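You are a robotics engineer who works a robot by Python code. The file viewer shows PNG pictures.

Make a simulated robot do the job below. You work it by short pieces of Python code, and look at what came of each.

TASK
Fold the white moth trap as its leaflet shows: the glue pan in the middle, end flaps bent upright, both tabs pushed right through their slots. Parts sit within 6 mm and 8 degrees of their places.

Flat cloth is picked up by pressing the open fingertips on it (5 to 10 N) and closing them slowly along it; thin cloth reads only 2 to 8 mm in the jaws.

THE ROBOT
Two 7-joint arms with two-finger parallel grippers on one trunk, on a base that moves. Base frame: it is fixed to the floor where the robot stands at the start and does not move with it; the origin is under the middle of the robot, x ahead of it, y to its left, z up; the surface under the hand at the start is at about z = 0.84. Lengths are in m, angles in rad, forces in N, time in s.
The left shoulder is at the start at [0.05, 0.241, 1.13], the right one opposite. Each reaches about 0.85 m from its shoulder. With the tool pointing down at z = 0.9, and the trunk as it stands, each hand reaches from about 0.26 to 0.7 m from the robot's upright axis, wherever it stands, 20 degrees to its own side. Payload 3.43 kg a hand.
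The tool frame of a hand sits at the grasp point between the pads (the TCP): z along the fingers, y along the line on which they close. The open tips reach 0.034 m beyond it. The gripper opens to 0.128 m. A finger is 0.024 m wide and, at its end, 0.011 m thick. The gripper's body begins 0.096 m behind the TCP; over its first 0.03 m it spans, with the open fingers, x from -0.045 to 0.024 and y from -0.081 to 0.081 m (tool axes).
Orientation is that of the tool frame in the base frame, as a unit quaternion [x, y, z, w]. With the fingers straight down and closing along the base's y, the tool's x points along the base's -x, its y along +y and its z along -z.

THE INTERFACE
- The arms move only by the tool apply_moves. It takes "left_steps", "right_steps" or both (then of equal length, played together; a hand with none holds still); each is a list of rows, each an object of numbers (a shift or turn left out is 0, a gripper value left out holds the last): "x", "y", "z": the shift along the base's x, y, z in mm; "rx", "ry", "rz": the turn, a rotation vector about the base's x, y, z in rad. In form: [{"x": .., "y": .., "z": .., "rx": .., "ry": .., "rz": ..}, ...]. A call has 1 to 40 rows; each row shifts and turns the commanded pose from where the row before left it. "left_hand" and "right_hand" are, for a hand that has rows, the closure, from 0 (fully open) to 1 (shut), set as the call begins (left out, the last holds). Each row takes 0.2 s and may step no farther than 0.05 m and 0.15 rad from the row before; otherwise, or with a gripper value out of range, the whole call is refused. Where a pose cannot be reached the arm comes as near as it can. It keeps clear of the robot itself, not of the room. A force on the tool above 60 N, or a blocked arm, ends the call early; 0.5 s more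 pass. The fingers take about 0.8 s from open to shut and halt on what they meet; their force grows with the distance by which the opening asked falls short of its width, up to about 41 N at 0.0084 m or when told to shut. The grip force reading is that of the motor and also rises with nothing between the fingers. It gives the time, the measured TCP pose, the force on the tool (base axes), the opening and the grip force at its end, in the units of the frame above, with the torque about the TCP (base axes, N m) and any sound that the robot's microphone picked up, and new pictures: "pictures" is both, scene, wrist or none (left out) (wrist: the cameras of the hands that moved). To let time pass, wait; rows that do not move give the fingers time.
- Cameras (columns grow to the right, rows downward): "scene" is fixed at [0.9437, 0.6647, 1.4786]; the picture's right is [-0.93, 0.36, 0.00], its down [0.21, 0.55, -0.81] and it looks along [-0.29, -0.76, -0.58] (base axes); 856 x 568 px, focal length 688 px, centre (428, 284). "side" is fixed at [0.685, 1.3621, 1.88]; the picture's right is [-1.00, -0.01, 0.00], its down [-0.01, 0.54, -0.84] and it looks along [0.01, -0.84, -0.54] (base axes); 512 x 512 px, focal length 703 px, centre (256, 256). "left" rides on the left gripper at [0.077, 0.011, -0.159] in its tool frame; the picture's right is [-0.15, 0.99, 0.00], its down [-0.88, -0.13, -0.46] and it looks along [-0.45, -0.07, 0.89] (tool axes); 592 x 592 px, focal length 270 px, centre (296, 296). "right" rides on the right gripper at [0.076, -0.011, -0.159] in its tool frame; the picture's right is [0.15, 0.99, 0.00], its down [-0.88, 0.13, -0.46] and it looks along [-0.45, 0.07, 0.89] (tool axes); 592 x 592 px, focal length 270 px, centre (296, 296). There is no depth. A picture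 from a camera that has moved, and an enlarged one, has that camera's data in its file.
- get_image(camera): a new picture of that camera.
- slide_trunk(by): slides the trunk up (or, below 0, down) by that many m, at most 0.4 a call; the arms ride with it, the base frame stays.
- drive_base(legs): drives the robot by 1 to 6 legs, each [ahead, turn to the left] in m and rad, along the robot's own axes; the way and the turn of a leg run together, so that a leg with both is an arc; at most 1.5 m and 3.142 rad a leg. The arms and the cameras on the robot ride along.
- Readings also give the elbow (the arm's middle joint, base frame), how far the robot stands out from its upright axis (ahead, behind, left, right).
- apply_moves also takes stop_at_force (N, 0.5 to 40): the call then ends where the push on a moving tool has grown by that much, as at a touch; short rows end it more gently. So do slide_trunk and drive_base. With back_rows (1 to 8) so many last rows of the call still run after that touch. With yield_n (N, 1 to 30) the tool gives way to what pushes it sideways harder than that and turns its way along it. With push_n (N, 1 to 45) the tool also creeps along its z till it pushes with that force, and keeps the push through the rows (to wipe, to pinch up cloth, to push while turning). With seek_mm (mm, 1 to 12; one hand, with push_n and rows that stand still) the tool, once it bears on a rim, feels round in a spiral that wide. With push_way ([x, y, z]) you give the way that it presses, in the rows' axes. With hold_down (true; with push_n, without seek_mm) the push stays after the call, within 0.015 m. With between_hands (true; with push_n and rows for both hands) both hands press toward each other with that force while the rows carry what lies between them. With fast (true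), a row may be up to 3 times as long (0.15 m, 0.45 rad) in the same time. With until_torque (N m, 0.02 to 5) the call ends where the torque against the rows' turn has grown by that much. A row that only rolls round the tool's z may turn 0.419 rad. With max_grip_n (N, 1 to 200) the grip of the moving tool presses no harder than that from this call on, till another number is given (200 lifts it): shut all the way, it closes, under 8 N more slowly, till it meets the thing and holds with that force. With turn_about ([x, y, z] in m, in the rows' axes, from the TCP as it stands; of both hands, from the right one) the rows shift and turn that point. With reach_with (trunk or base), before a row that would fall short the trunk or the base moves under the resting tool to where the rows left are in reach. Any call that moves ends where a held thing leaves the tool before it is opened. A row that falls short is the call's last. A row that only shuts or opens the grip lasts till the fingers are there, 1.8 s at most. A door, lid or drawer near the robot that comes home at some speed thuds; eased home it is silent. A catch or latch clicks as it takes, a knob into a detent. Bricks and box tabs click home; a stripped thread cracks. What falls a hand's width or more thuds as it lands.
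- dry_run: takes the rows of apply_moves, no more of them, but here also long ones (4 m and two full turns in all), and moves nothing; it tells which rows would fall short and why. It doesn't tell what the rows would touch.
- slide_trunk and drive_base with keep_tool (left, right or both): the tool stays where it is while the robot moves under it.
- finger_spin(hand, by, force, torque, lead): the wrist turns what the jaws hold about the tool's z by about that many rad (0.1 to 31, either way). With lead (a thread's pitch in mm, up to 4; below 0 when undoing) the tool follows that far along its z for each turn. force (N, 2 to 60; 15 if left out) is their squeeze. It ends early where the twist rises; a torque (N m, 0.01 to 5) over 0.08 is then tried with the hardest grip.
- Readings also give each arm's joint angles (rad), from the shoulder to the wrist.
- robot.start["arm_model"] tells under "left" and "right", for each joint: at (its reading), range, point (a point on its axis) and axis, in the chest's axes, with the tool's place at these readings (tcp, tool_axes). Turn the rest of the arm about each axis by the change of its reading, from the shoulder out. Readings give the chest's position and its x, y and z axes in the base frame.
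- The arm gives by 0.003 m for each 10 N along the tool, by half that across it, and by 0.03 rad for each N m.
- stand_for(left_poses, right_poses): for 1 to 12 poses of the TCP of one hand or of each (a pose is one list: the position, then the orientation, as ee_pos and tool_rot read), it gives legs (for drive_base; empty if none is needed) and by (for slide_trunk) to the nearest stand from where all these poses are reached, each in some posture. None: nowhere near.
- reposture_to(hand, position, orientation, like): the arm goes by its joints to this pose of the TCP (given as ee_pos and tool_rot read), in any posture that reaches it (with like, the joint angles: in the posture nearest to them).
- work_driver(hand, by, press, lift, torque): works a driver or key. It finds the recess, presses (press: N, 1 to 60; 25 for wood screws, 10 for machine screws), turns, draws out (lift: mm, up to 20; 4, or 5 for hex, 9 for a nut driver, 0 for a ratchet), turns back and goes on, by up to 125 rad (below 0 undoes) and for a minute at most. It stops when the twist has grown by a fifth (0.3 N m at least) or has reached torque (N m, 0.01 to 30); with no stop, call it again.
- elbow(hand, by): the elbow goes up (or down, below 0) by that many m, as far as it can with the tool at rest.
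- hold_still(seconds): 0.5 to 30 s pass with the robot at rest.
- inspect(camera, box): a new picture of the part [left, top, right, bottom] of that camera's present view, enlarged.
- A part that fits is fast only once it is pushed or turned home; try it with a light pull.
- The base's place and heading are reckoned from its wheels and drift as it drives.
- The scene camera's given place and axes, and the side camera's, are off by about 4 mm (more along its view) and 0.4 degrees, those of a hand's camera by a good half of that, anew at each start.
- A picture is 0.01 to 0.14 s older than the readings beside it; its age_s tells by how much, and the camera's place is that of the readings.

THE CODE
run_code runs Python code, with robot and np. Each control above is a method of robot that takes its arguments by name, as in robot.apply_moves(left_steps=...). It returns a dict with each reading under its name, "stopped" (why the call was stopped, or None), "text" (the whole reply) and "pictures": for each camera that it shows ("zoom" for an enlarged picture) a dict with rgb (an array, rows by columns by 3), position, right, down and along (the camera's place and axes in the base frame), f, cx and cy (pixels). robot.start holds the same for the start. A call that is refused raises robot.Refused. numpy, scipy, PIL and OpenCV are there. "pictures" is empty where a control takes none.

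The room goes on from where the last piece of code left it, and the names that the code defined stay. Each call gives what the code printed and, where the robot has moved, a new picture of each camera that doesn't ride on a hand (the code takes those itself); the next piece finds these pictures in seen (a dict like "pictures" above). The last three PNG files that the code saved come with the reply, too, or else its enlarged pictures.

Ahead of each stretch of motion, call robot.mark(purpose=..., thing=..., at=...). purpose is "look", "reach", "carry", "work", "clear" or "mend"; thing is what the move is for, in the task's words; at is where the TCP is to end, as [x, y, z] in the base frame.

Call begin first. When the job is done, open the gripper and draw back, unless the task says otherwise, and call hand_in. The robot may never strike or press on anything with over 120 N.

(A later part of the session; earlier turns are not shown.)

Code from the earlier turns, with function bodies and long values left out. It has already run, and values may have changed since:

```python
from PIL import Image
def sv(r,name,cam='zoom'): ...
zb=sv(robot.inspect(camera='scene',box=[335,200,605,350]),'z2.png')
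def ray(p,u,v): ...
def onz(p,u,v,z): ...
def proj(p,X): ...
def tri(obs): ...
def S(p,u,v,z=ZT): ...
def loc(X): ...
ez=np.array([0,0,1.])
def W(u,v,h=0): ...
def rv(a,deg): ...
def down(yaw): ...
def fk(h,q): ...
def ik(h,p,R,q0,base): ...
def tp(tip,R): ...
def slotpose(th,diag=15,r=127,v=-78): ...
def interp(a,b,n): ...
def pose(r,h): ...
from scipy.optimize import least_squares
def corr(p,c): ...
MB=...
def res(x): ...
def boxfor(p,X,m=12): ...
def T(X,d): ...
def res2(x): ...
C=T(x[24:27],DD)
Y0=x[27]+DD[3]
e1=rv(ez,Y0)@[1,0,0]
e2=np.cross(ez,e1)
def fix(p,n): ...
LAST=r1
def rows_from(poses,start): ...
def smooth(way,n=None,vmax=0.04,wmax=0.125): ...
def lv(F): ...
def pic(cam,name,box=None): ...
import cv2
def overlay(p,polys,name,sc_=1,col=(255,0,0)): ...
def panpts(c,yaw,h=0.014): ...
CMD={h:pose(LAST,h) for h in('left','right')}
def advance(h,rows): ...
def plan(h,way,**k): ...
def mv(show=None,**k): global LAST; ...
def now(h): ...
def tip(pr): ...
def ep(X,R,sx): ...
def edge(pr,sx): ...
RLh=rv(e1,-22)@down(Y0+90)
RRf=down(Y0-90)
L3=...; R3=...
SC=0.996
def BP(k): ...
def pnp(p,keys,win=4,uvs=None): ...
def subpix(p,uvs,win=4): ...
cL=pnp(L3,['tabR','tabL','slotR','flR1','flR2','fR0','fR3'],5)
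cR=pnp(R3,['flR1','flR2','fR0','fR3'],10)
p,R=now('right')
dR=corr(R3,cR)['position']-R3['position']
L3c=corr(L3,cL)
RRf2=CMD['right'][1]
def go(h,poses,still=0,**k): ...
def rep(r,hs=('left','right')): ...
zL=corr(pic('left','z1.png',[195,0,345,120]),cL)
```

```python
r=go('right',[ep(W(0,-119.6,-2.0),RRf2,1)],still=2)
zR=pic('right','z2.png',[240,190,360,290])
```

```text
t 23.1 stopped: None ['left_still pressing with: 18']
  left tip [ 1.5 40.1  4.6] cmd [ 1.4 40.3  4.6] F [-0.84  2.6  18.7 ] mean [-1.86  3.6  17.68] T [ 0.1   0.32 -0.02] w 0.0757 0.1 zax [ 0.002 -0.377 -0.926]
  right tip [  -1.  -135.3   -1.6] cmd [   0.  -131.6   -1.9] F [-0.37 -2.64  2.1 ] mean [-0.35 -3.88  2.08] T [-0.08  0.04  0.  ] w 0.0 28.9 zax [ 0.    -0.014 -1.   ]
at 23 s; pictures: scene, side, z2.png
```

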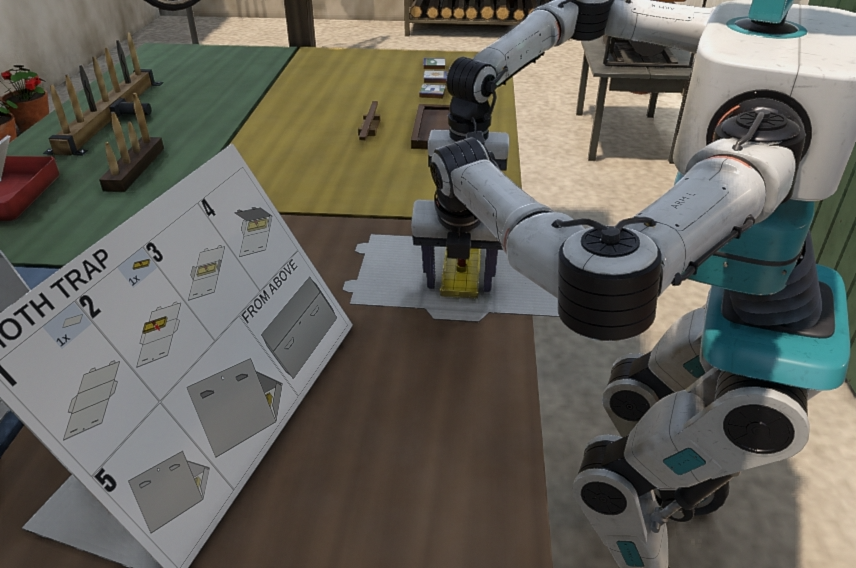

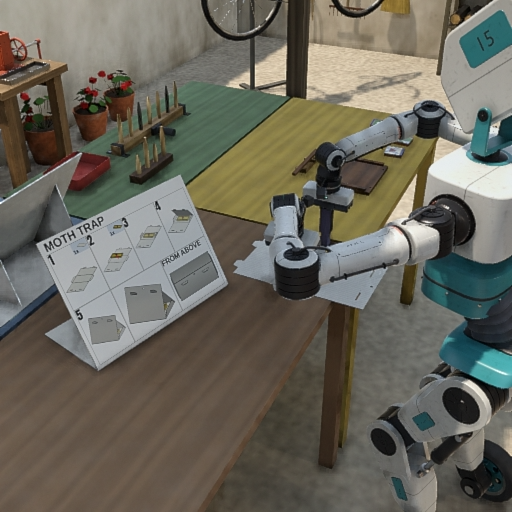

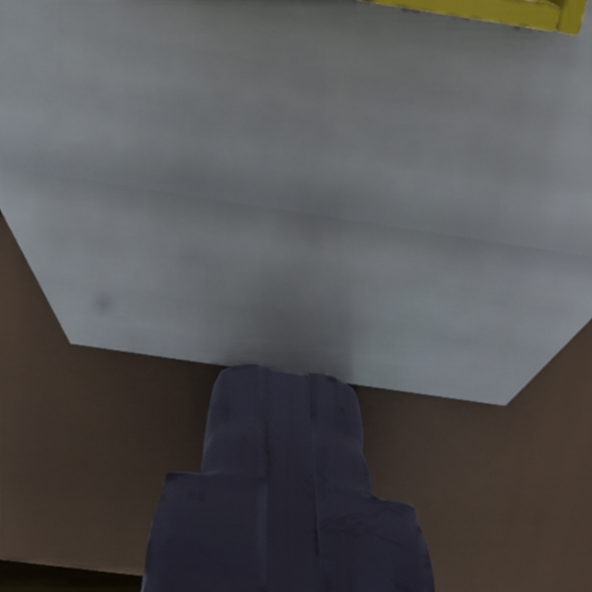

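```python
def flapc(th,dv,dh=0,s=-1,off=1.6,L=23.5):
    t=np.radians(th);v=100.3+L*np.cos(t)+0.9*np.sin(t);h=-0.8+L*np.sin(t)-0.9*np.cos(t)
    return W(0,s*(v-dv)+off,h-dh)
r=go('right',[ep(X,RRf2,1) for X in[flapc(0,3.8,0.2),flapc(4,3.9),flapc(10,3.9),flapc(17,3.8),flapc(24,3.6),flapc(30,3.5)]],still=2)
zL=corr(pic('left','z1.png',[195,0,345,120]),cL);zR=pic('right','z2.png',[220,180,380,310])
```

```text
t 25.3 stopped: None ['left_still pressing with: 18']
  left tip [ 1.5 40.1  4.6] cmd [ 1.4 40.3  4.6] F [-1.37  3.23 17.8 ] mean [-1.16  3.36 18.16] T [ 0.05  0.3  -0.06] w 0.0757 0.3 zax [ 0.002 -0.378 -0.926]
  right tip [  -0.1 -131.     9. ] cmd [   0.  -128.    10.3] F [-0.36 -0.4  -0.1 ] mean [ 0.12 -0.32  0.06] T [-0.03  0.01  0.  ] w 0.0 29.2 zax [ 0.002 -0.008 -1.   ]
at 25 s; pictures: scene, side, z1.png, z2.png
```

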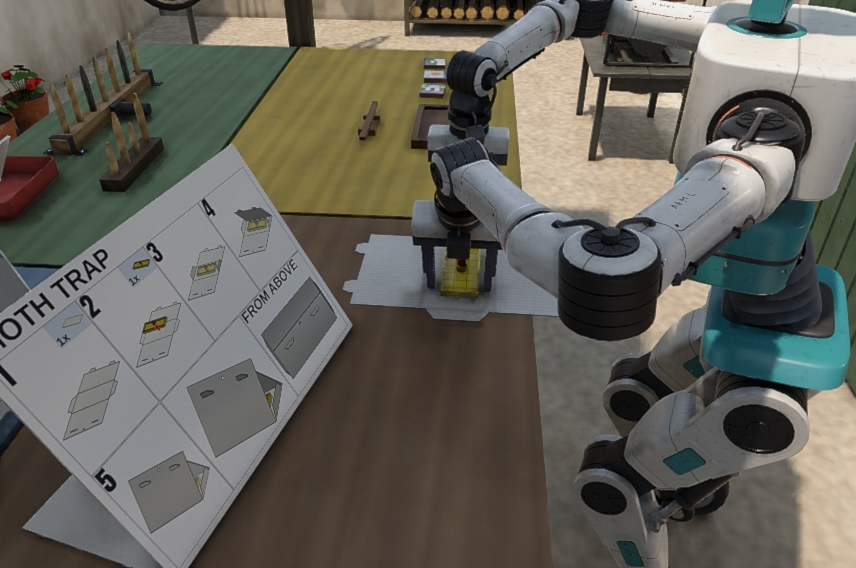

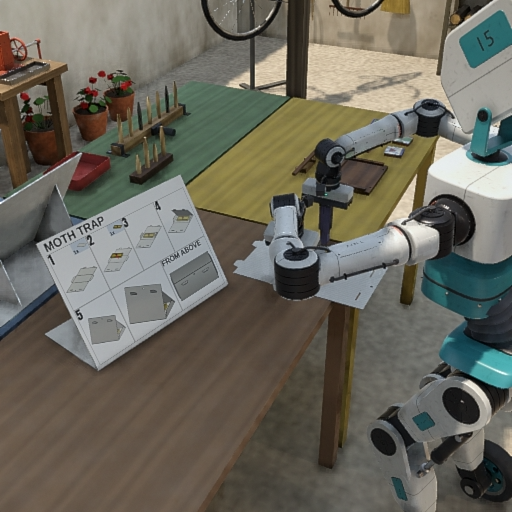

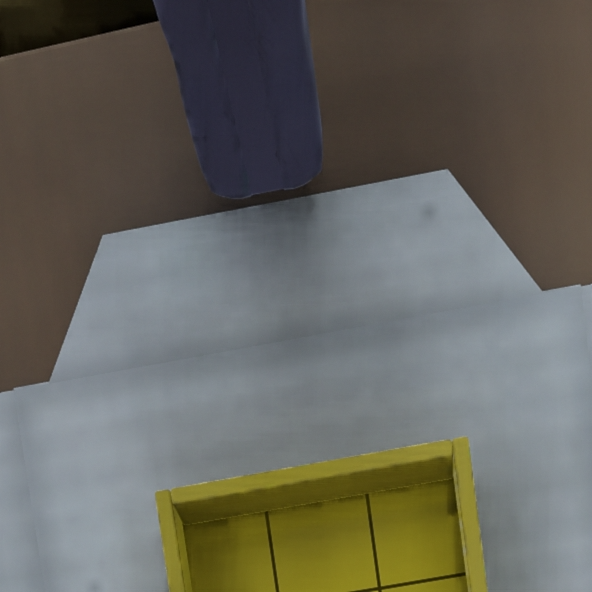

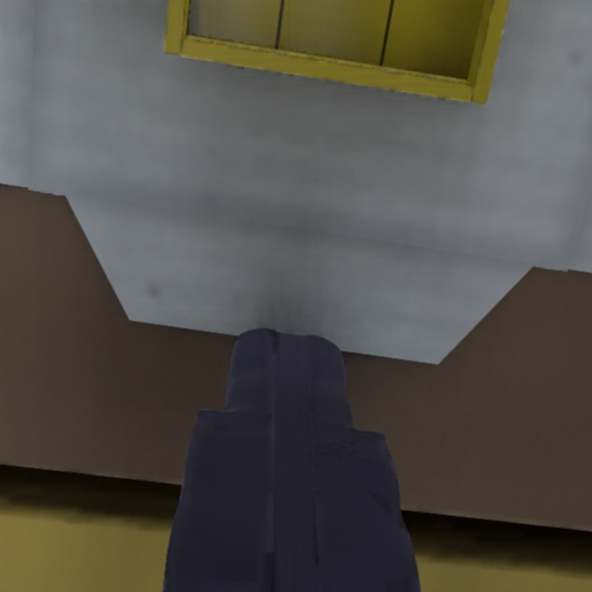

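```python
Rf=pic('right','z2.png')
cR=pnp(Rf,['tabR','slotR','fR0','fR3'],5) if proj(Rf,BP('slotR'))[0]>6 else pnp(Rf,['tabR','fR0','fR3'],5)
p,R=now('right');dR=corr(Rf,cR)['position']-Rf['position'];print('R edge',edge((p+dR,R),1),edge(CMD['right'],1),edge(pose(LAST,'right'),1))
X,e=tri([(zL,267,192),(corr(zR,cR),291,335)]);print(loc(X),e)
for a,b in[((103,235),(439,364)),((448,169.5),(129,320))]:
    X,e=tri([(zL,*subpix(zL,[a],8)[0]),(corr(zR,cR),*subpix(zR,[b],8)[0])]);print(loc(X),e)
print(LAST['text'])
```

```text
pnp [-2.3344  0.4     1.7568 -0.541   3.8099 -3.0569] 7.1
R edge [  -0.3 -118.1   10.4] [   0.  -116.    10.2] [  -0.1 -119.     8.9]
[   0.5 -118.9    9.3] [0.1, 0.1]
[  32.9 -123.5    0.9] [0.1, 0.1]
[ -32.7 -123.9    0.3] [0.1, 0.1]
time_s: 25.3
left_ee_pos: [0.5918, -0.1274, 0.8778]
left_tool_rot: [-0.518, 0.833, -0.102, -0.163]
left_wrist_force: [0.2, 3.5, 17.8]
left_mean force: [0.45, 3.53, 18.16]
left_still pressing with: 18
left_ft_torque: [0.18, 0.25, -0.06]
left_grip_width: 0.0757
left_grasp_force: 0.3
left_joint angles: [1.466, 1.292, -1.571, 2.101, -1.473, 1.148, -0.475]
left_elbow: [0.6201, 0.253, 1.119]
right_ee_pos: [0.5089, -0.2913, 0.8847]
right_tool_rot: [0.849, 0.528, -0.003, 0.003]
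right_wrist_force: [-0.5, -0.2, -0.1]
right_mean force: [-0.03, -0.34, 0.06]
right_ft_torque: [-0.02, 0.02, 0.0]
right_grip_width: 0.0
right_grasp_force: 29.2
right_joint angles: [1.702, -0.058, -1.782, 1.251, -1.382, 1.414, -0.616]
right_elbow: [0.2413, -0.4117, 1.163]
right joints allow a turn about the tool's z of: [3.665, -2.269]
trunk travel left (down, up): [-0.302, 0.099]
robot x, y, heading: [0.1339, -0.0182, -0.783]
stands out: [0.529, 0.28, 0.596, 0.295]
chest position: [0.1315, -0.017, 1.1296]
chest axes: [[0.7084, -0.7058, 0.0014], [0.7058, 0.7084, 0.0005], [-0.0014, 0.0006, 1.0]]
at 25 s; pictures: z2.png
```

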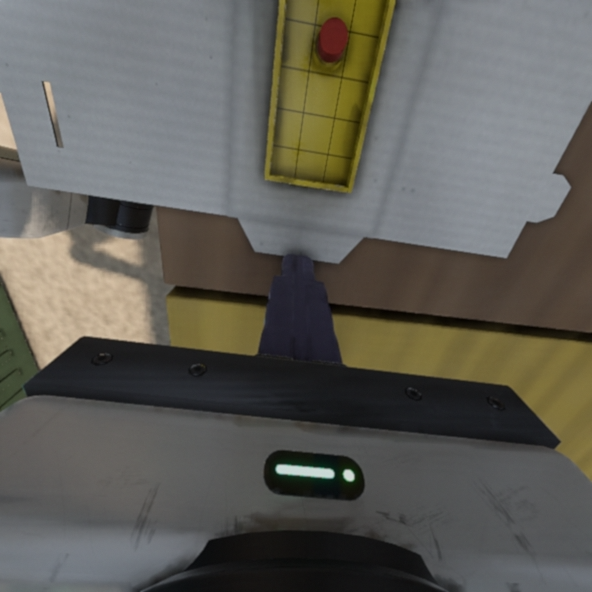

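```python
def D(du=0,dv=0,dh=0,w=None):
    d=e1*du+e2*dv+ez*dh;o=dict(x=float(d[0]),y=float(d[1]),z=float(d[2]))
    if w is not None: o.update(rx=float(w[0]),ry=float(w[1]),rz=float(w[2]))
    return o
robot.mark(purpose='mend',thing='right end flap',at=ep(W(0,-124,-1.7),RRf2,1)[0].tolist())
CMD['right']=(CMD['right'][0]-0.0027*e2-0.0008*ez,CMD['right'][1])
r=go('right',[ep(W(0,v,h),RRf2,1) for v,h in[(-122.5,7),(-126.5,3),(-127,-1),(-126,-3),(-123.5,-3.1),(-121.5,-3.1),(-120,-3.1)]],still=3)
zL=corr(pic('left','z1.png',[195,0,345,120]),cL);zR=pic('right','z2.png',[265,225,335,285])
```

```text
t 27.4 stopped: None ['left_still pressing with: 18']
  left tip [ 1.5 40.   4.6] cmd [ 1.4 40.3  4.6] F [-0.74  4.21 17.6 ] mean [-0.8   3.36 17.97] T [ 0.1   0.29 -0.03] w 0.0757 0.3 zax [ 0.002 -0.376 -0.927]
  right tip [   1.4 -134.7   -1.4] cmd [   0. -132.   -3.] F [-1.1  -7.46  6.3 ] mean [-1.29 -7.62  6.51] T [-0.2   0.04  0.05] w 0.0 29.3 zax [ 0.002 -0.02  -1.   ]
at 27 s; pictures: scene, side, z1.png, z2.png
```

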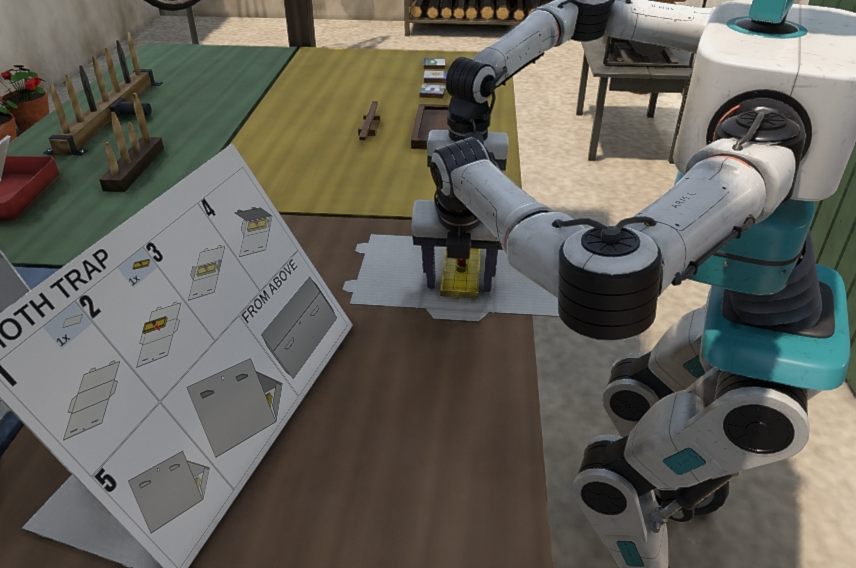

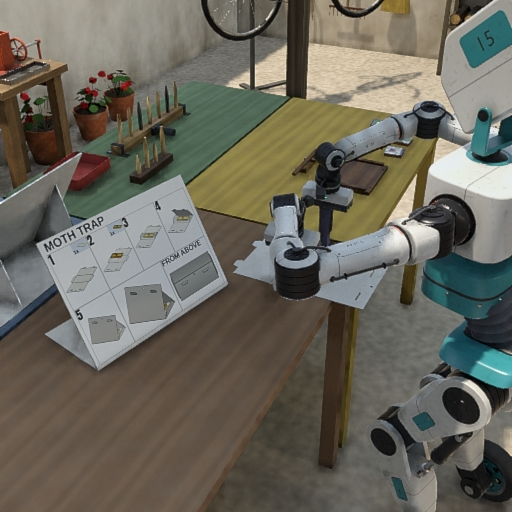

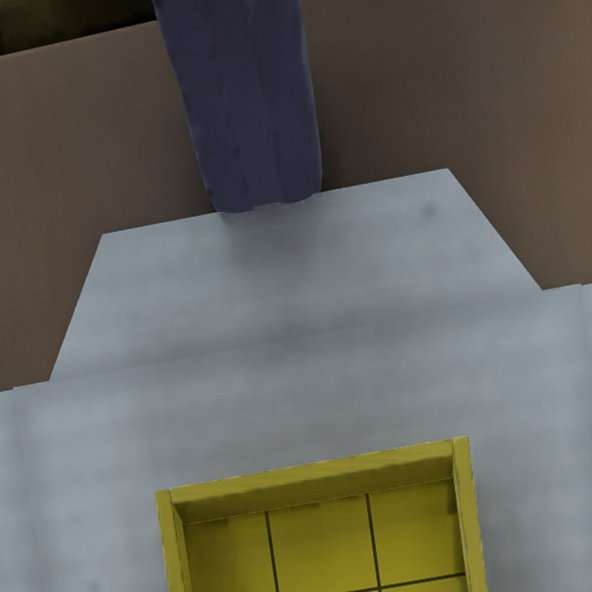

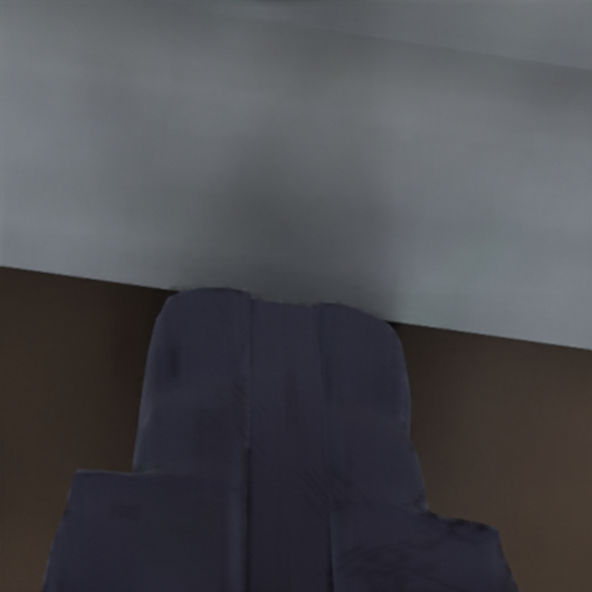

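```python
def flapang(p,uv,s=-1,u0=33*SC):
    ths=np.radians(np.arange(-5,150,0.25));X=np.array([W(u0,s*(100.3+23.5*np.cos(t)-0.85*np.sin(t)),-0.85+23.5*np.sin(t)+0.85*np.cos(t)) for t in ths])
    e=np.linalg.norm(proj(p,X)-uv,axis=1);return np.degrees(ths[e.argmin()]),e.min()
ims=[]
for st in [[(-119,-2.6),(-118.8,-1.2),(-118.7,0.3)],[(-118.5,2.0)],[(-118.1,3.7)]]:
    r=go('right',[ep(W(0,v,h),RRf2,1) for v,h in st],still=2)
    zL=corr(pic('left',None,[195,0,345,120]),cL);ims.append(zL['rgb'][60:420])
    if lv(r['right_mean force'])[1]>-4: break
Image.fromarray(np.vstack(ims)).save('z1.png');zR=pic('right','z2.png',[220,180,380,310])
```

```text
t 28.5 stopped: None ['left_still pressing with: 18']
  left tip [ 1.6 40.1  4.6] cmd [ 1.4 40.3  4.6] F [-1.82  3.45 17.7 ] mean [-1.32  4.   17.51] T [ 0.1   0.31 -0.05] w 0.0757 0.0 zax [ 0.003 -0.376 -0.927]
  right tip [   1.3 -134.5   -1.3] cmd [  -0.  -130.7    0.4] F [-1.29 -9.57  0.3 ] mean [-0.63 -9.36  0.61] T [-0.26  0.06  0.  ] w 0.0 29.5 zax [-0.    -0.023 -1.   ]
t 29.2 stopped: None ['left_still pressing with: 18']
  left tip [ 1.7 40.2  4.6] cmd [ 1.4 40.3  4.6] F [-1.55  4.7  18.1 ] mean [-1.3   4.39 18.02] T [ 0.13  0.3  -0.01] w 0.0757 0.4 zax [ 0.003 -0.376 -0.927]
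  right tip [   1.  -133.5    0.7] cmd [  -0.  -130.5    2.1] F [ 0.15 -7.74 -0.1 ] mean [-0.28 -9.09 -0.11] T [-0.3   0.01 -0.01] w 0.0 29.4 zax [-0.    -0.023 -1.   ]
t 30.0 stopped: None ['left_still pressing with: 18']
  left tip [ 1.6 40.2  4.6] cmd [ 1.4 40.3  4.6] F [-1.77  3.58 17.2 ] mean [-1.57  2.95 17.98] T [0.09 0.28 0.03] w 0.0757 0.2 zax [ 0.002 -0.377 -0.926]
  right tip [   0.3 -127.3    3.2] cmd [   0.  -130.1    3.8] F [ 0.36  0.18 -0.3 ] mean [-0.32 -0.61 -0.13] T [-0.03  0.01  0.04] w 0.0 28.7 zax [ 0.002 -0.013 -1.   ]
at 30 s; pictures: scene, side, z1.png, z2.png
```

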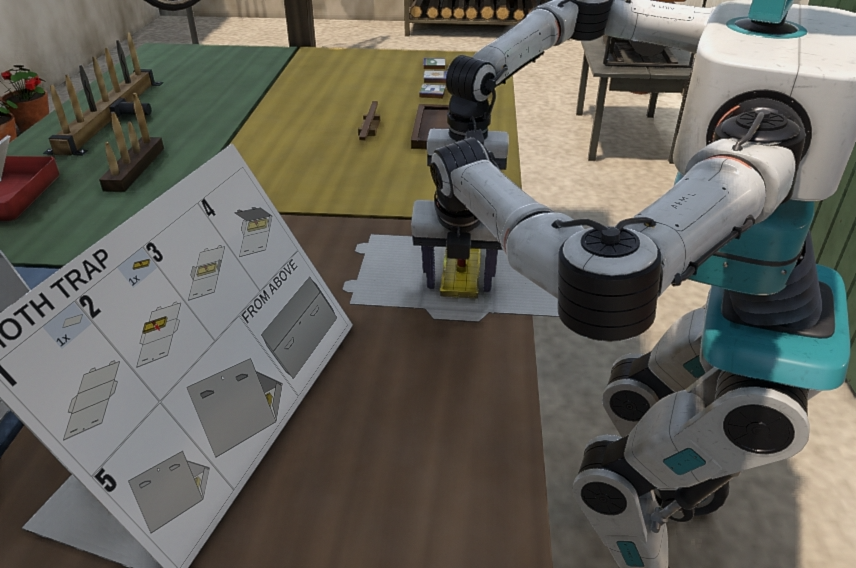

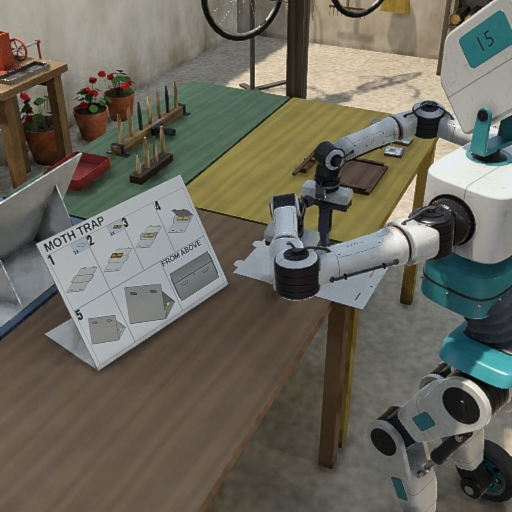

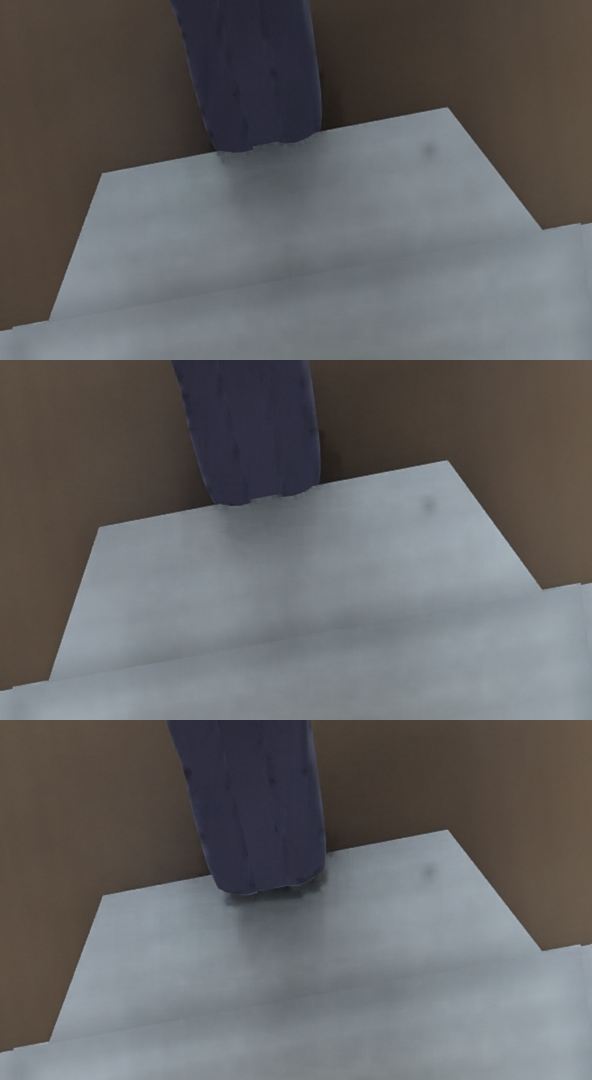

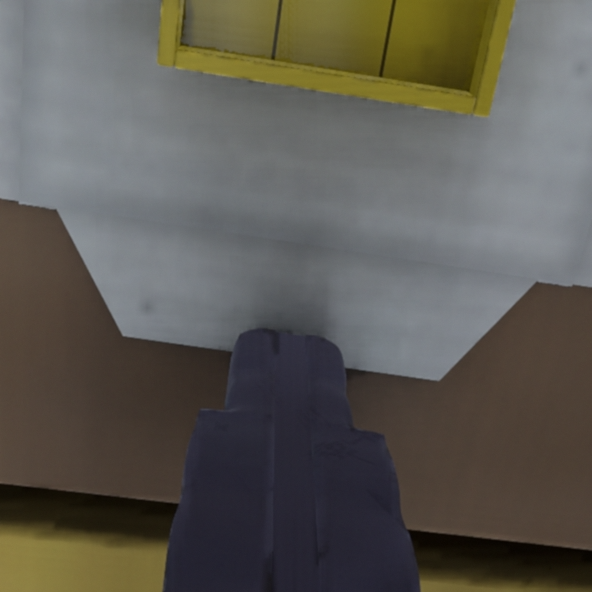

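```python
zt=C[2]-0.0016
zbf=fix(zb,'scene');print([loc(onz(zbf,*a,zt)) for a in[(602,125),(606,180),(625,412),(638,567)]])
Rfc=corr(Rf,cR);print([loc(onz(Rfc,*a,zt)) for a in[(158,206),(163,283),(167,295),(171,340),(400,303),(400,318)]])
s_=fix(seen['scene'],'scene');d_=fix(seen['side'],'side')
for a,b in[((706,358),(437,323)),((662,255),(415,232)),((600,495),(398,408))]:
    X,e=tri([(s_,*a),(d_,*b)]);print(loc(X),e)
base=(0.1316,-0.017,-44.9,1.1296)
SH=-88
for h,lst in(('left',[('hold',ep(W(SH,50,0),RLh,-1)),('flap',ep(W(SH-36,112,-8),rv(e1,-45)@down(Y0+90),1)),('flap2',ep(W(SH-20,92,15),rv(e1,-15)@down(Y0+90),1)),('tab',ep(W(SH+160,0,15),rv(e2,35)@down(Y0),1)),('tab2',ep(W(130,0,60),rv(e2,15)@down(Y0),1))]),
             ('right',[('flap',ep(W(SH-36,-112,-8),rv(e1,45)@RRf,1)),('hold',ep(W(SH,-50,0),rv(e1,30)@RRf,-1))])):
    q=LAST[h+'_joint angles']
    for n,(p,R) in lst:
        q,e,el=ik(h,p,R,q,base);print(h,n,np.round(q,2),round(e*1000,1),loc(el))
```

```text
[array([-105.9, -161.6,   -1.6]), array([-106.8, -103.4,   -1.6]), array([-111.1,   99.9,   -1.6]), array([-113.5,  206.9,   -1.6])]
[array([-104.7, -101.1,   -1.6]), array([-105.7, -163. ,   -1.6]), array([-103.2, -174. ,   -1.6]), array([-102.8, -221.4,   -1.6]), array([  93.8, -151.6,   -1.6]), array([  98.8, -166.2,   -1.6])]
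[-366.   114.8   -8.5] [32.0, 32.0]
[-277.6   78.9  167.9] [55.1, 55.1]
[-283.3   77.5 -362.4] [46.0, 46.0]
left hold [ 1.7   1.41 -1.85  2.43 -1.58  1.08 -0.26] 0.0 [-174.2  425.7  291.3]
left flap [ 1.45  2.   -1.95  2.31 -1.03  0.82 -1.37] 0.0 [-349.   470.7  294.4]
left flap2 [ 1.73  1.59 -1.79  2.51 -1.54  1.28 -0.35] 0.0 [-224.3  450.4  285.5]
left tab [ 1.51  0.32 -1.69  0.56 -1.15  1.96 -2.54] 0.0 [-26.6 140.6 265.8]
left tab2 [ 1.67  0.46 -1.69  0.86 -1.28  1.77 -2.4 ] 0.0 [-27.1 183.  314.1]
right flap [ 1.36  0.66 -1.69  1.92 -1.22  0.8  -0.9 ] 0.0 [-307.7 -542.5  231.8]
right hold [ 1.48  0.24 -1.62  1.75 -1.45  1.03 -0.45] 0.0 [-217.9 -445.1  259.2]
at 30 s; pictures: none, as the robot has not moved
```

```python
robot.mark(purpose='work',thing='moth trap blank (slide its end flaps to the table edge)',at=(CMD['left'][0]+e1*SH/1000).tolist())
La=pic('left',None)
r=mv(left_steps=[D(),D(),D(-1),D(-2),D(-3)],push_n=8,push_way=[0,0,-1])
Lb=pic('left','z1.png')
ks=['tabR','tabL','slotR','fR0','fR3']
uv0=subpix(La,proj(corr(La,cL),np.array([BP(k) for k in ks])),5);print(subpix(Lb,uv0,6)-uv0)
```

```text
t 31.3 stopped: None []
  left tip [-3.2 40.5  5.2] cmd [-3.2 40.5  5.2] F [2.96 1.02 7.4 ] mean None T [-0.01  0.06 -0.02] w 0.0755 0.1 zax [ 0.005 -0.377 -0.926]
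  right tip [   2.  -127.5    3.6] cmd [   0.  -130.1    3.8] F [ 0.49  0.13 -0.3 ] mean None T [-0.01 -0.   -0.01] w 0.0 29.6 zax [-0.    -0.012 -1.   ]
[[-0.2868  0.8168]
 [ 0.078   0.1073]
 [-0.7335 -0.0326]
 [-0.9315  0.5309]
 [-0.8286  0.1423]]
at 31 s; pictures: scene, side, z1.png
```

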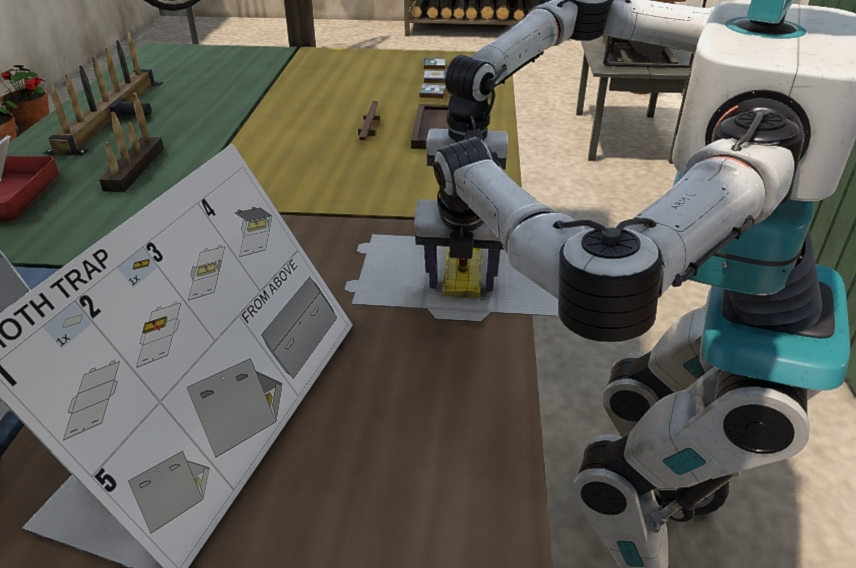

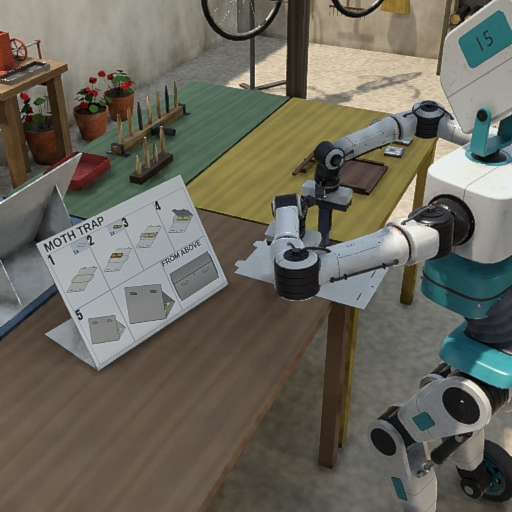

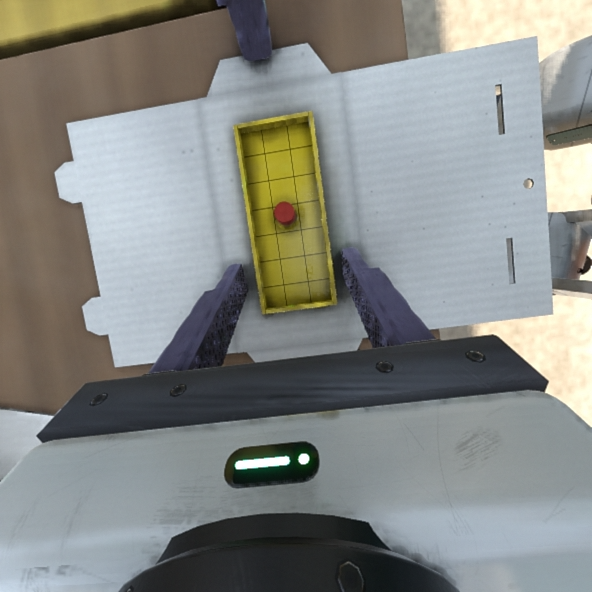

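```python
st=np.array([3,6,9,11,12.5,12.5,11,9,6,3.]);st*=83/st.sum()
rows=[D(-s,w=e2*0.0005) for s in st]
d=robot.dry_run(left_steps=rows)['text'];print(d)
if 'every row' in d:
    r=mv(left_steps=rows,push_n=10,push_way=[0,0,-1],hold_down=True)
    Lb=pic('left','z1.png');print(subpix(Lb,uv0,6)-uv0)
    Rb=pic('right','z2.png')
```

```text
every row is in reach
t 33.6 stopped: None ['left_still pressing with: 10']
  left tip [-84.5  39.1   3.9] cmd [-84.5  39.1   3.9] F [ 4.07 -0.11  8.3 ] mean None T [ 0.02 -0.01  0.01] w 0.0757 0.1 zax [ 0.005 -0.377 -0.926]
  right tip [   2.  -127.5    3.4] cmd [   0.  -130.1    3.8] F [ 0.81  0.85 -0.8 ] mean None T [-0.01 -0.05  0.03] w 0.0 29.7 zax [-0.    -0.012 -1.   ]
[[ 2.3978  3.6384]
 [-2.3309  4.3248]
 [ 0.      0.    ]
 [ 3.3483 -4.883 ]
 [ 0.      0.    ]]
at 34 s; pictures: scene, side, z1.png, z2.png
```

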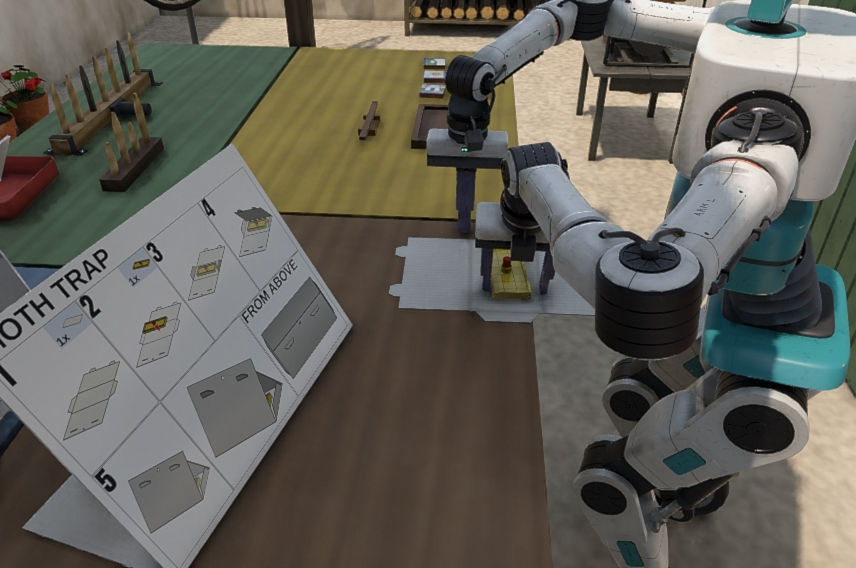

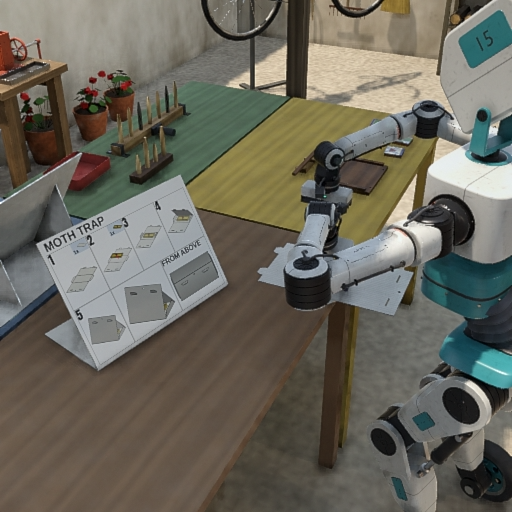

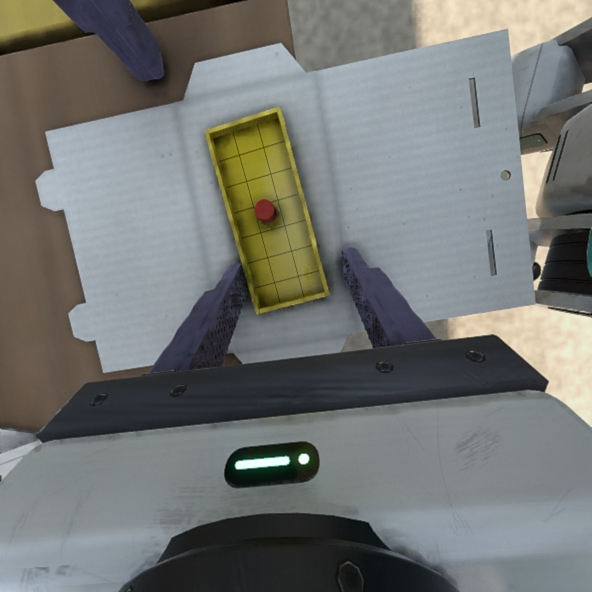

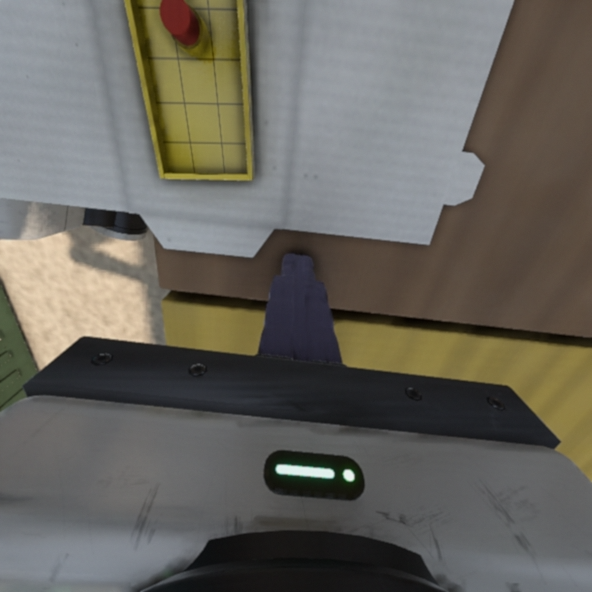

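```python
BL=np.array([0.,0,0])
def B(u,v,h=0,b=None):
    b=BL if b is None else b;c,s=np.cos(np.radians(b[2])),np.sin(np.radians(b[2]))
    return W(b[0]+c*u-s*v,b[1]+s*u+c*v,h)
def bloc(X,b=None):
    b=BL if b is None else b;d=(np.array(X)-C)*1000;u,v=d@e1-b[0],d@e2-b[1];c,s=np.cos(np.radians(b[2])),np.sin(np.radians(b[2]))
    return np.round([c*u+s*v,-s*u+c*v,d[2]],1)
def fitB(p,dd,win=4):
    ks=list(dd);uv=subpix(p,[dd[k] for k in ks],win) if win else np.array([dd[k] for k in ks])
    f=lambda x:np.r_[(proj(p,np.array([B(MB[k][0]*SC,MB[k][1]*SC,x[3],x) for k in ks]))-uv).ravel(),x[3]*0.4]
    s=least_squares(f,np.r_[BL,0]);print('blank',s.x,round(s.cost,2));return s.x
bL=fitB(Lb,dict(tabR=(45,131),tabL=(104,372),slotR=(507,29),slotL=(534,304),flR1=(195,64),flR2=(281,42)))
Q=np.array([bloc(onz(Lb,*a,C[2]+bL[3]/1000+0.0105),bL) for a in[(205.5,131),(282,107.5),(329,297),(255.5,314)]]);print(Q,Q.mean(0))
print('edge',[bloc(onz(Lb,*a,C[2]+bL[3]/1000-0.0016),bL) for a in[(288,0),(294,55),(447,320)]],'Ltip',bloc(now('left')[0]+now('left')[1]@[-.012,0,.034],bL))
bR=fitB(Rb,dict(tabR=(430,244),flR1=(253,257),flR2=(163,248),fR0=(275,229)))
Sb=pic('scene','z1.png',[380,225,560,335])
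```

```text
blank [-68.1916  -0.8454   2.3347  -1.5811] 3.89
[[ 31.7 -69.    8.9]
 [-26.3 -73.6   8.9]
 [-37.5  66.5   8.9]
 [ 20.2  70.2   8.9]] [-2.975 -1.475  8.9  ]
edge [array([ -43.6, -152.6,   -3.2]), array([ -41.5, -115. ,   -3.2]), array([-126.3,  101. ,   -3.2])] Ltip [-13.7  53.5   1. ]
blank [-69.6503  -0.8919   2.0923   0.0048] 0.05
at 34 s; pictures: z1.png
```

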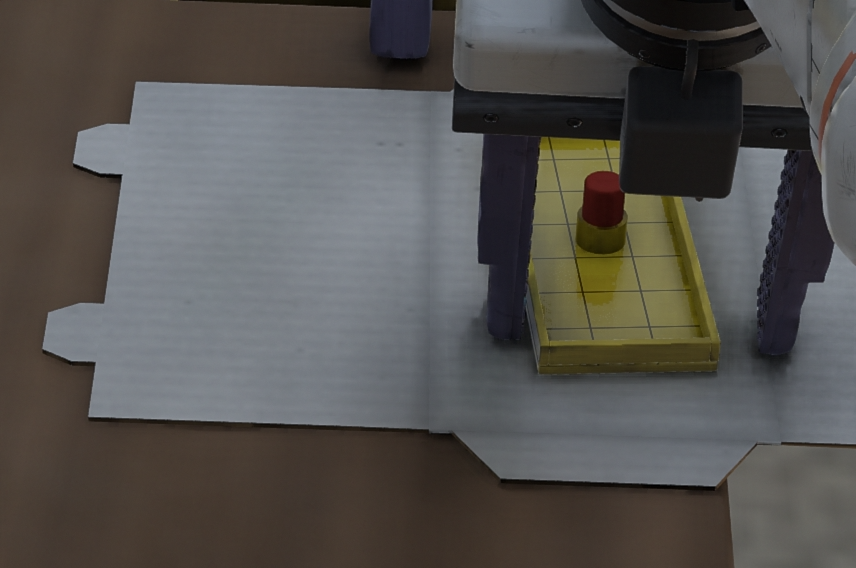

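```python
BL=np.array([-69.3,-0.9,2.2])
CMD['right']=pose(LAST,'right')
def Rt(a): return rv(e1,a)@RRf
p,R=CMD['left']
robot.mark(purpose='mend',thing='glue pan',at=(p+0.022*e1+0.002*ez).tolist())
n=12
rl=[D(0.5,0,2.5),D(1.5,0,2.5)]+[D(1.2) for _ in range(10)]
rr=plan('right',[ep(W(-25,-135,25),Rt(10),1),ep(W(-110,-142,28),Rt(38),1),ep(W(-124,-142,16),Rt(44),1),ep(W(-124,-138,-8),Rt(45),1)],n=n,vmax=0.02)
d=robot.dry_run(left_steps=rl,right_steps=rr)['text'];print(d)
if 'every row' in d:
    r=mv(left_steps=rl,right_steps=rr)
    Lb=pic('left','z1.png');Rb=pic('right','z2.png');Sb=pic('scene','z3.png',[380,225,560,335])
```

```text
every row is in reach
t 36.5 stopped: None []
  left tip [-74.4  40.1   5.5] cmd [-70.5  39.1   8.9] F [-0.63 -0.09  0.2 ] mean None T [ 0.01 -0.   -0.03] w 0.0758 0.0 zax [-0.003 -0.372 -0.928]
  right tip [-123.3 -147.   -17.9] cmd [-124.  -146.5  -16.5] F [-0.4  -0.31  0.4 ] mean None T [-0.04  0.    0.01] w 0.0 29.5 zax [-0.001  0.708 -0.707]
at 36 s; pictures: scene, side, z1.png, z2.png, z3.png
```

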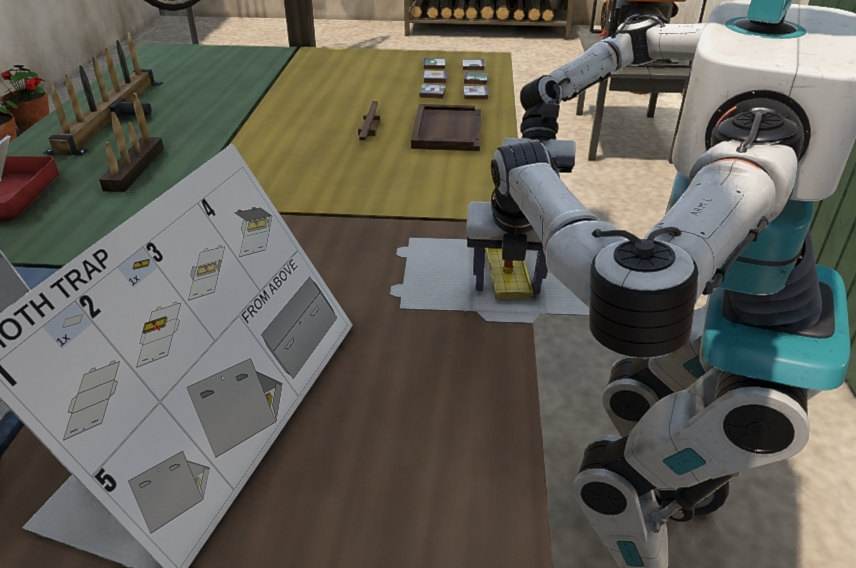

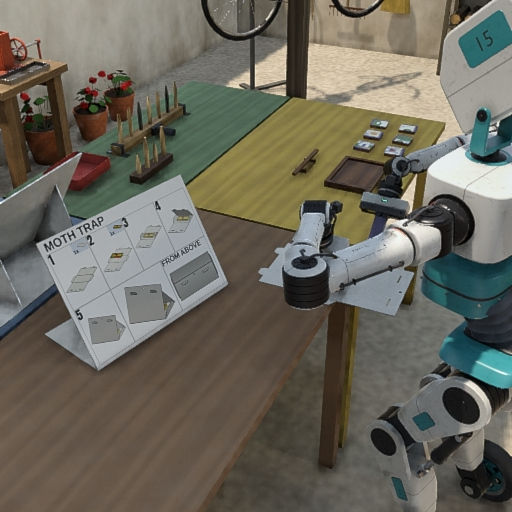

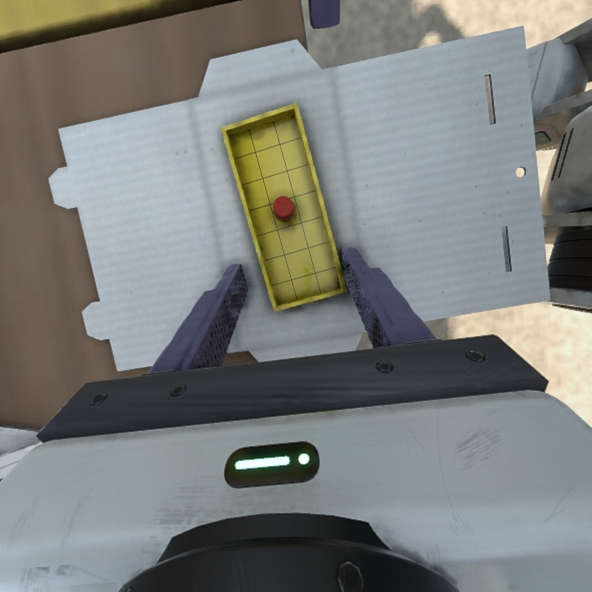

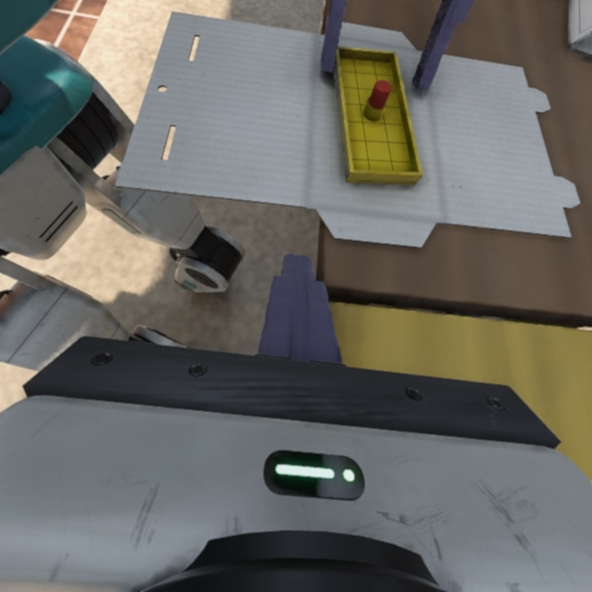

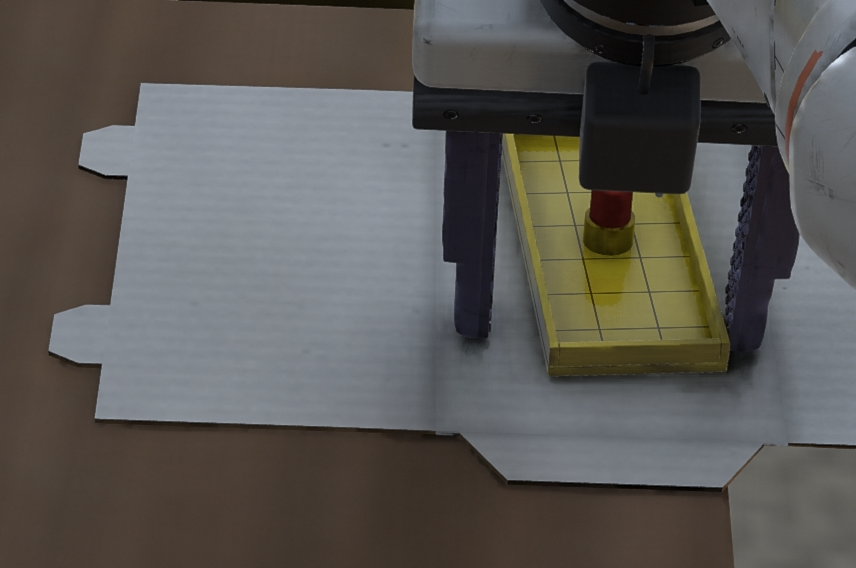

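```python
def panfit(p,b,guess=None):
    im=p['rgb'].astype(int);m=((im[...,0]+im[...,1])/2-im[...,2]>38)&(im[...,1]>0.8*im[...,0])
    roi=np.zeros(m.shape,np.uint8);cv2.fillPoly(roi,[np.int32(proj(p,np.array([B(a*50,c*92,10,b) for a,c in((1,1),(1,-1),(-1,-1),(-1,1))])))],1)
    ys,xs=np.nonzero(m&(roi>0));hull=cv2.convexHull(np.c_[xs,ys].astype(np.float32)).reshape(-1,2)+0.5
    Q=np.array([bloc(onz(p,*a,C[2]+b[3]/1000+0.0105),b)[:2] for a in hull],np.float32)
    (cu,cv_),(w,h),an=cv2.minAreaRect(Q);an=(an+45)%90-45;print('pan',round(cu,1),round(cv_,1),'size',round(w,1),round(h,1),'ang',round(an,1));return cu,cv_,an
bL=fitB(Lb,dict(tabR=(59,128),tabL=(118,371),slotR=(522,27),slotL=(549,301),flR1=(210,60),flR2=(297,39)));panfit(Lb,bL)
p,R=now('left');print('Ledge',bloc(p+R@[-.012,0,.034],bL),[bloc(p+R@[x,0.038,.034],bL) for x in(-.012,.012)])
bR=fitB(Rb,dict(tabR=(570,238),tabL=(523,67),slotR=(117,186),slotL=(172,13),flR1=(421,246),flR2=(336,238)))
print('table edge',loc(onz(Rb,322,225,zt)),loc(onz(Rb,324,284,zt)),'R',tip(now('right')))
```

```text
blank [-69.3824  -0.4517   2.342   -1.1973] 4.37
pan -3.5 -2.4 size 58.5 140.8 ang 5.8
Ledge [-1.4 52.9  1.6] [array([-39.4,  54.3,   1.8]), array([-40.1,  32. ,  10.6])]
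blank [-71.4362  -3.1973   2.516    0.304 ] 0.28
table edge [-108.9 -117.3   -1.6] [-104.1 -164.    -1.6] R [-123.6 -150.   -16.1]
at 36 s; pictures: none, as the robot has not moved
```

```python
r=mv(left_steps=[D(2),D(3.2),D(3.2),D(1.9)],show=['left'])
Lb=pic('left','z1.png')
def autoB(p,ks,win=7,b=None):
    b=BL if b is None else b;h=b[3] if len(b)>3 else 0
    dd={k:proj(p,B(MB[k][0]*SC,MB[k][1]*SC,h,b)) for k in ks};dd={k:v for k,v in dd.items() if 9<v[0]<p['rgb'].shape[1]-9 and 9<v[1]<p['rgb'].shape[0]-9}
    uv=subpix(p,list(dd.values()),win);return fitB(p,dict(zip(dd,uv)))
bL=autoB(Lb,['tabR','tabL','slotR','slotL','flR1','flR2'],b=bL);panfit(Lb,bL)
p,R=now('left');print('Ledge',bloc(p+R@[-.012,0,.034],bL))
```

```text
t 37.6 stopped: None []
  left tip [-64.4  41.    5.7] cmd [-60.2  39.1   8.9] F [0.05 0.13 0.1 ] mean None T [0.01 0.02 0.02] w 0.0758 0.1 zax [-0.003 -0.372 -0.928]
blank [-68.2065  -1.4692   2.043   -1.4401] 16.87
pan 1.6 -2.6 size 58.9 141.4 ang 2.1
Ledge [ 8.1 52.9  2. ]
at 38 s; pictures: scene, side, z1.png
```

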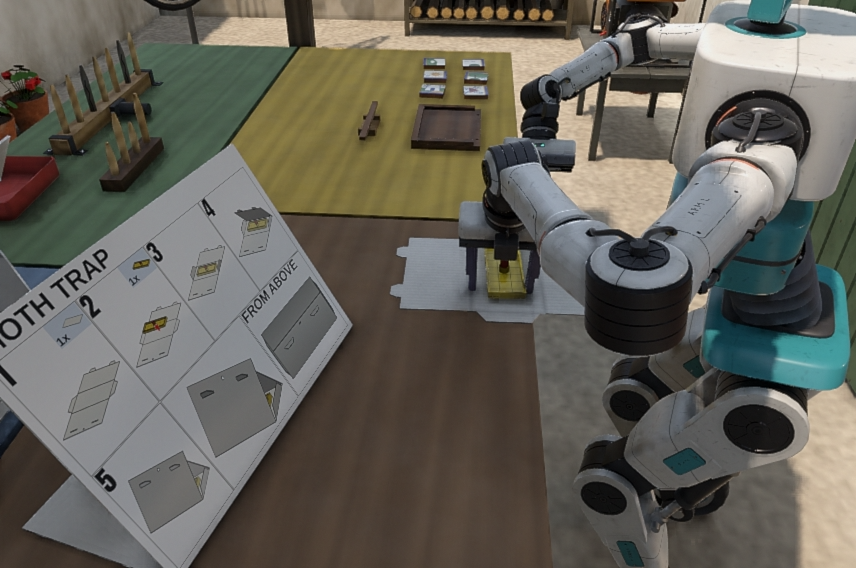

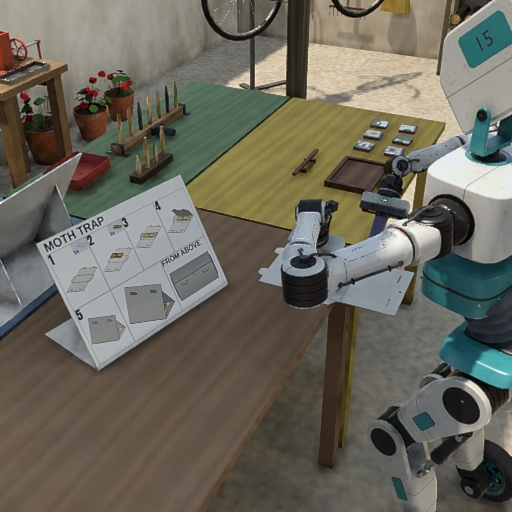

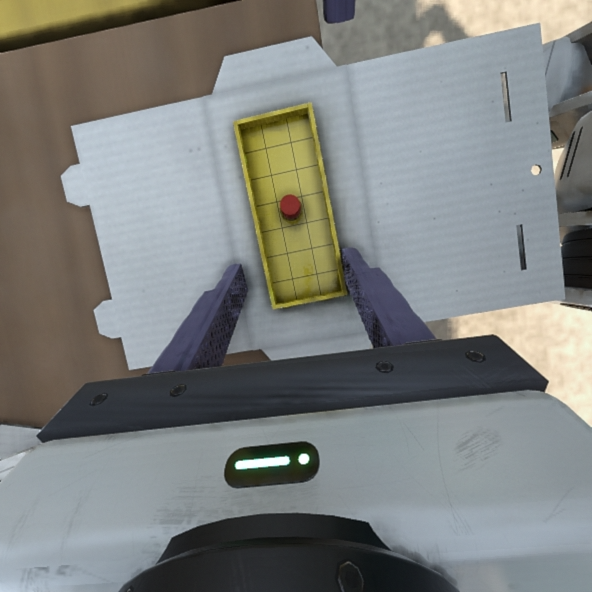

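```python
robot.mark(purpose='work',thing='moth trap blank (slide its end flaps to the table edge)',at=(now('left')[0]-0.025*e1).tolist())
r=mv(left_steps=[D(-1,0,-1.5),D(0,0,-1),D(),]+[D(-s,w=-ez*0.0012*s) for s in(2,3.5,4.5,4.5,4.5,3.5,2)],push_n=10,push_way=[0,0,-1],hold_down=True,show=['left'])
Lb=pic('left','z1.png');Rb=pic('right','z2.png');Sb=pic('scene','z3.png',[395,225,575,335])
```

```text
t 40.2 stopped: None ['left_still pressing with: 10']
  left tip [-86.8  38.8   5.2] cmd [-86.8  38.8   5.2] F [3.76 0.52 9.  ] mean None T [-0.03 -0.1   0.02] w 0.0755 0.1 zax [-0.007 -0.377 -0.926]
at 40 s; pictures: scene, side, z1.png, z2.png, z3.png
```

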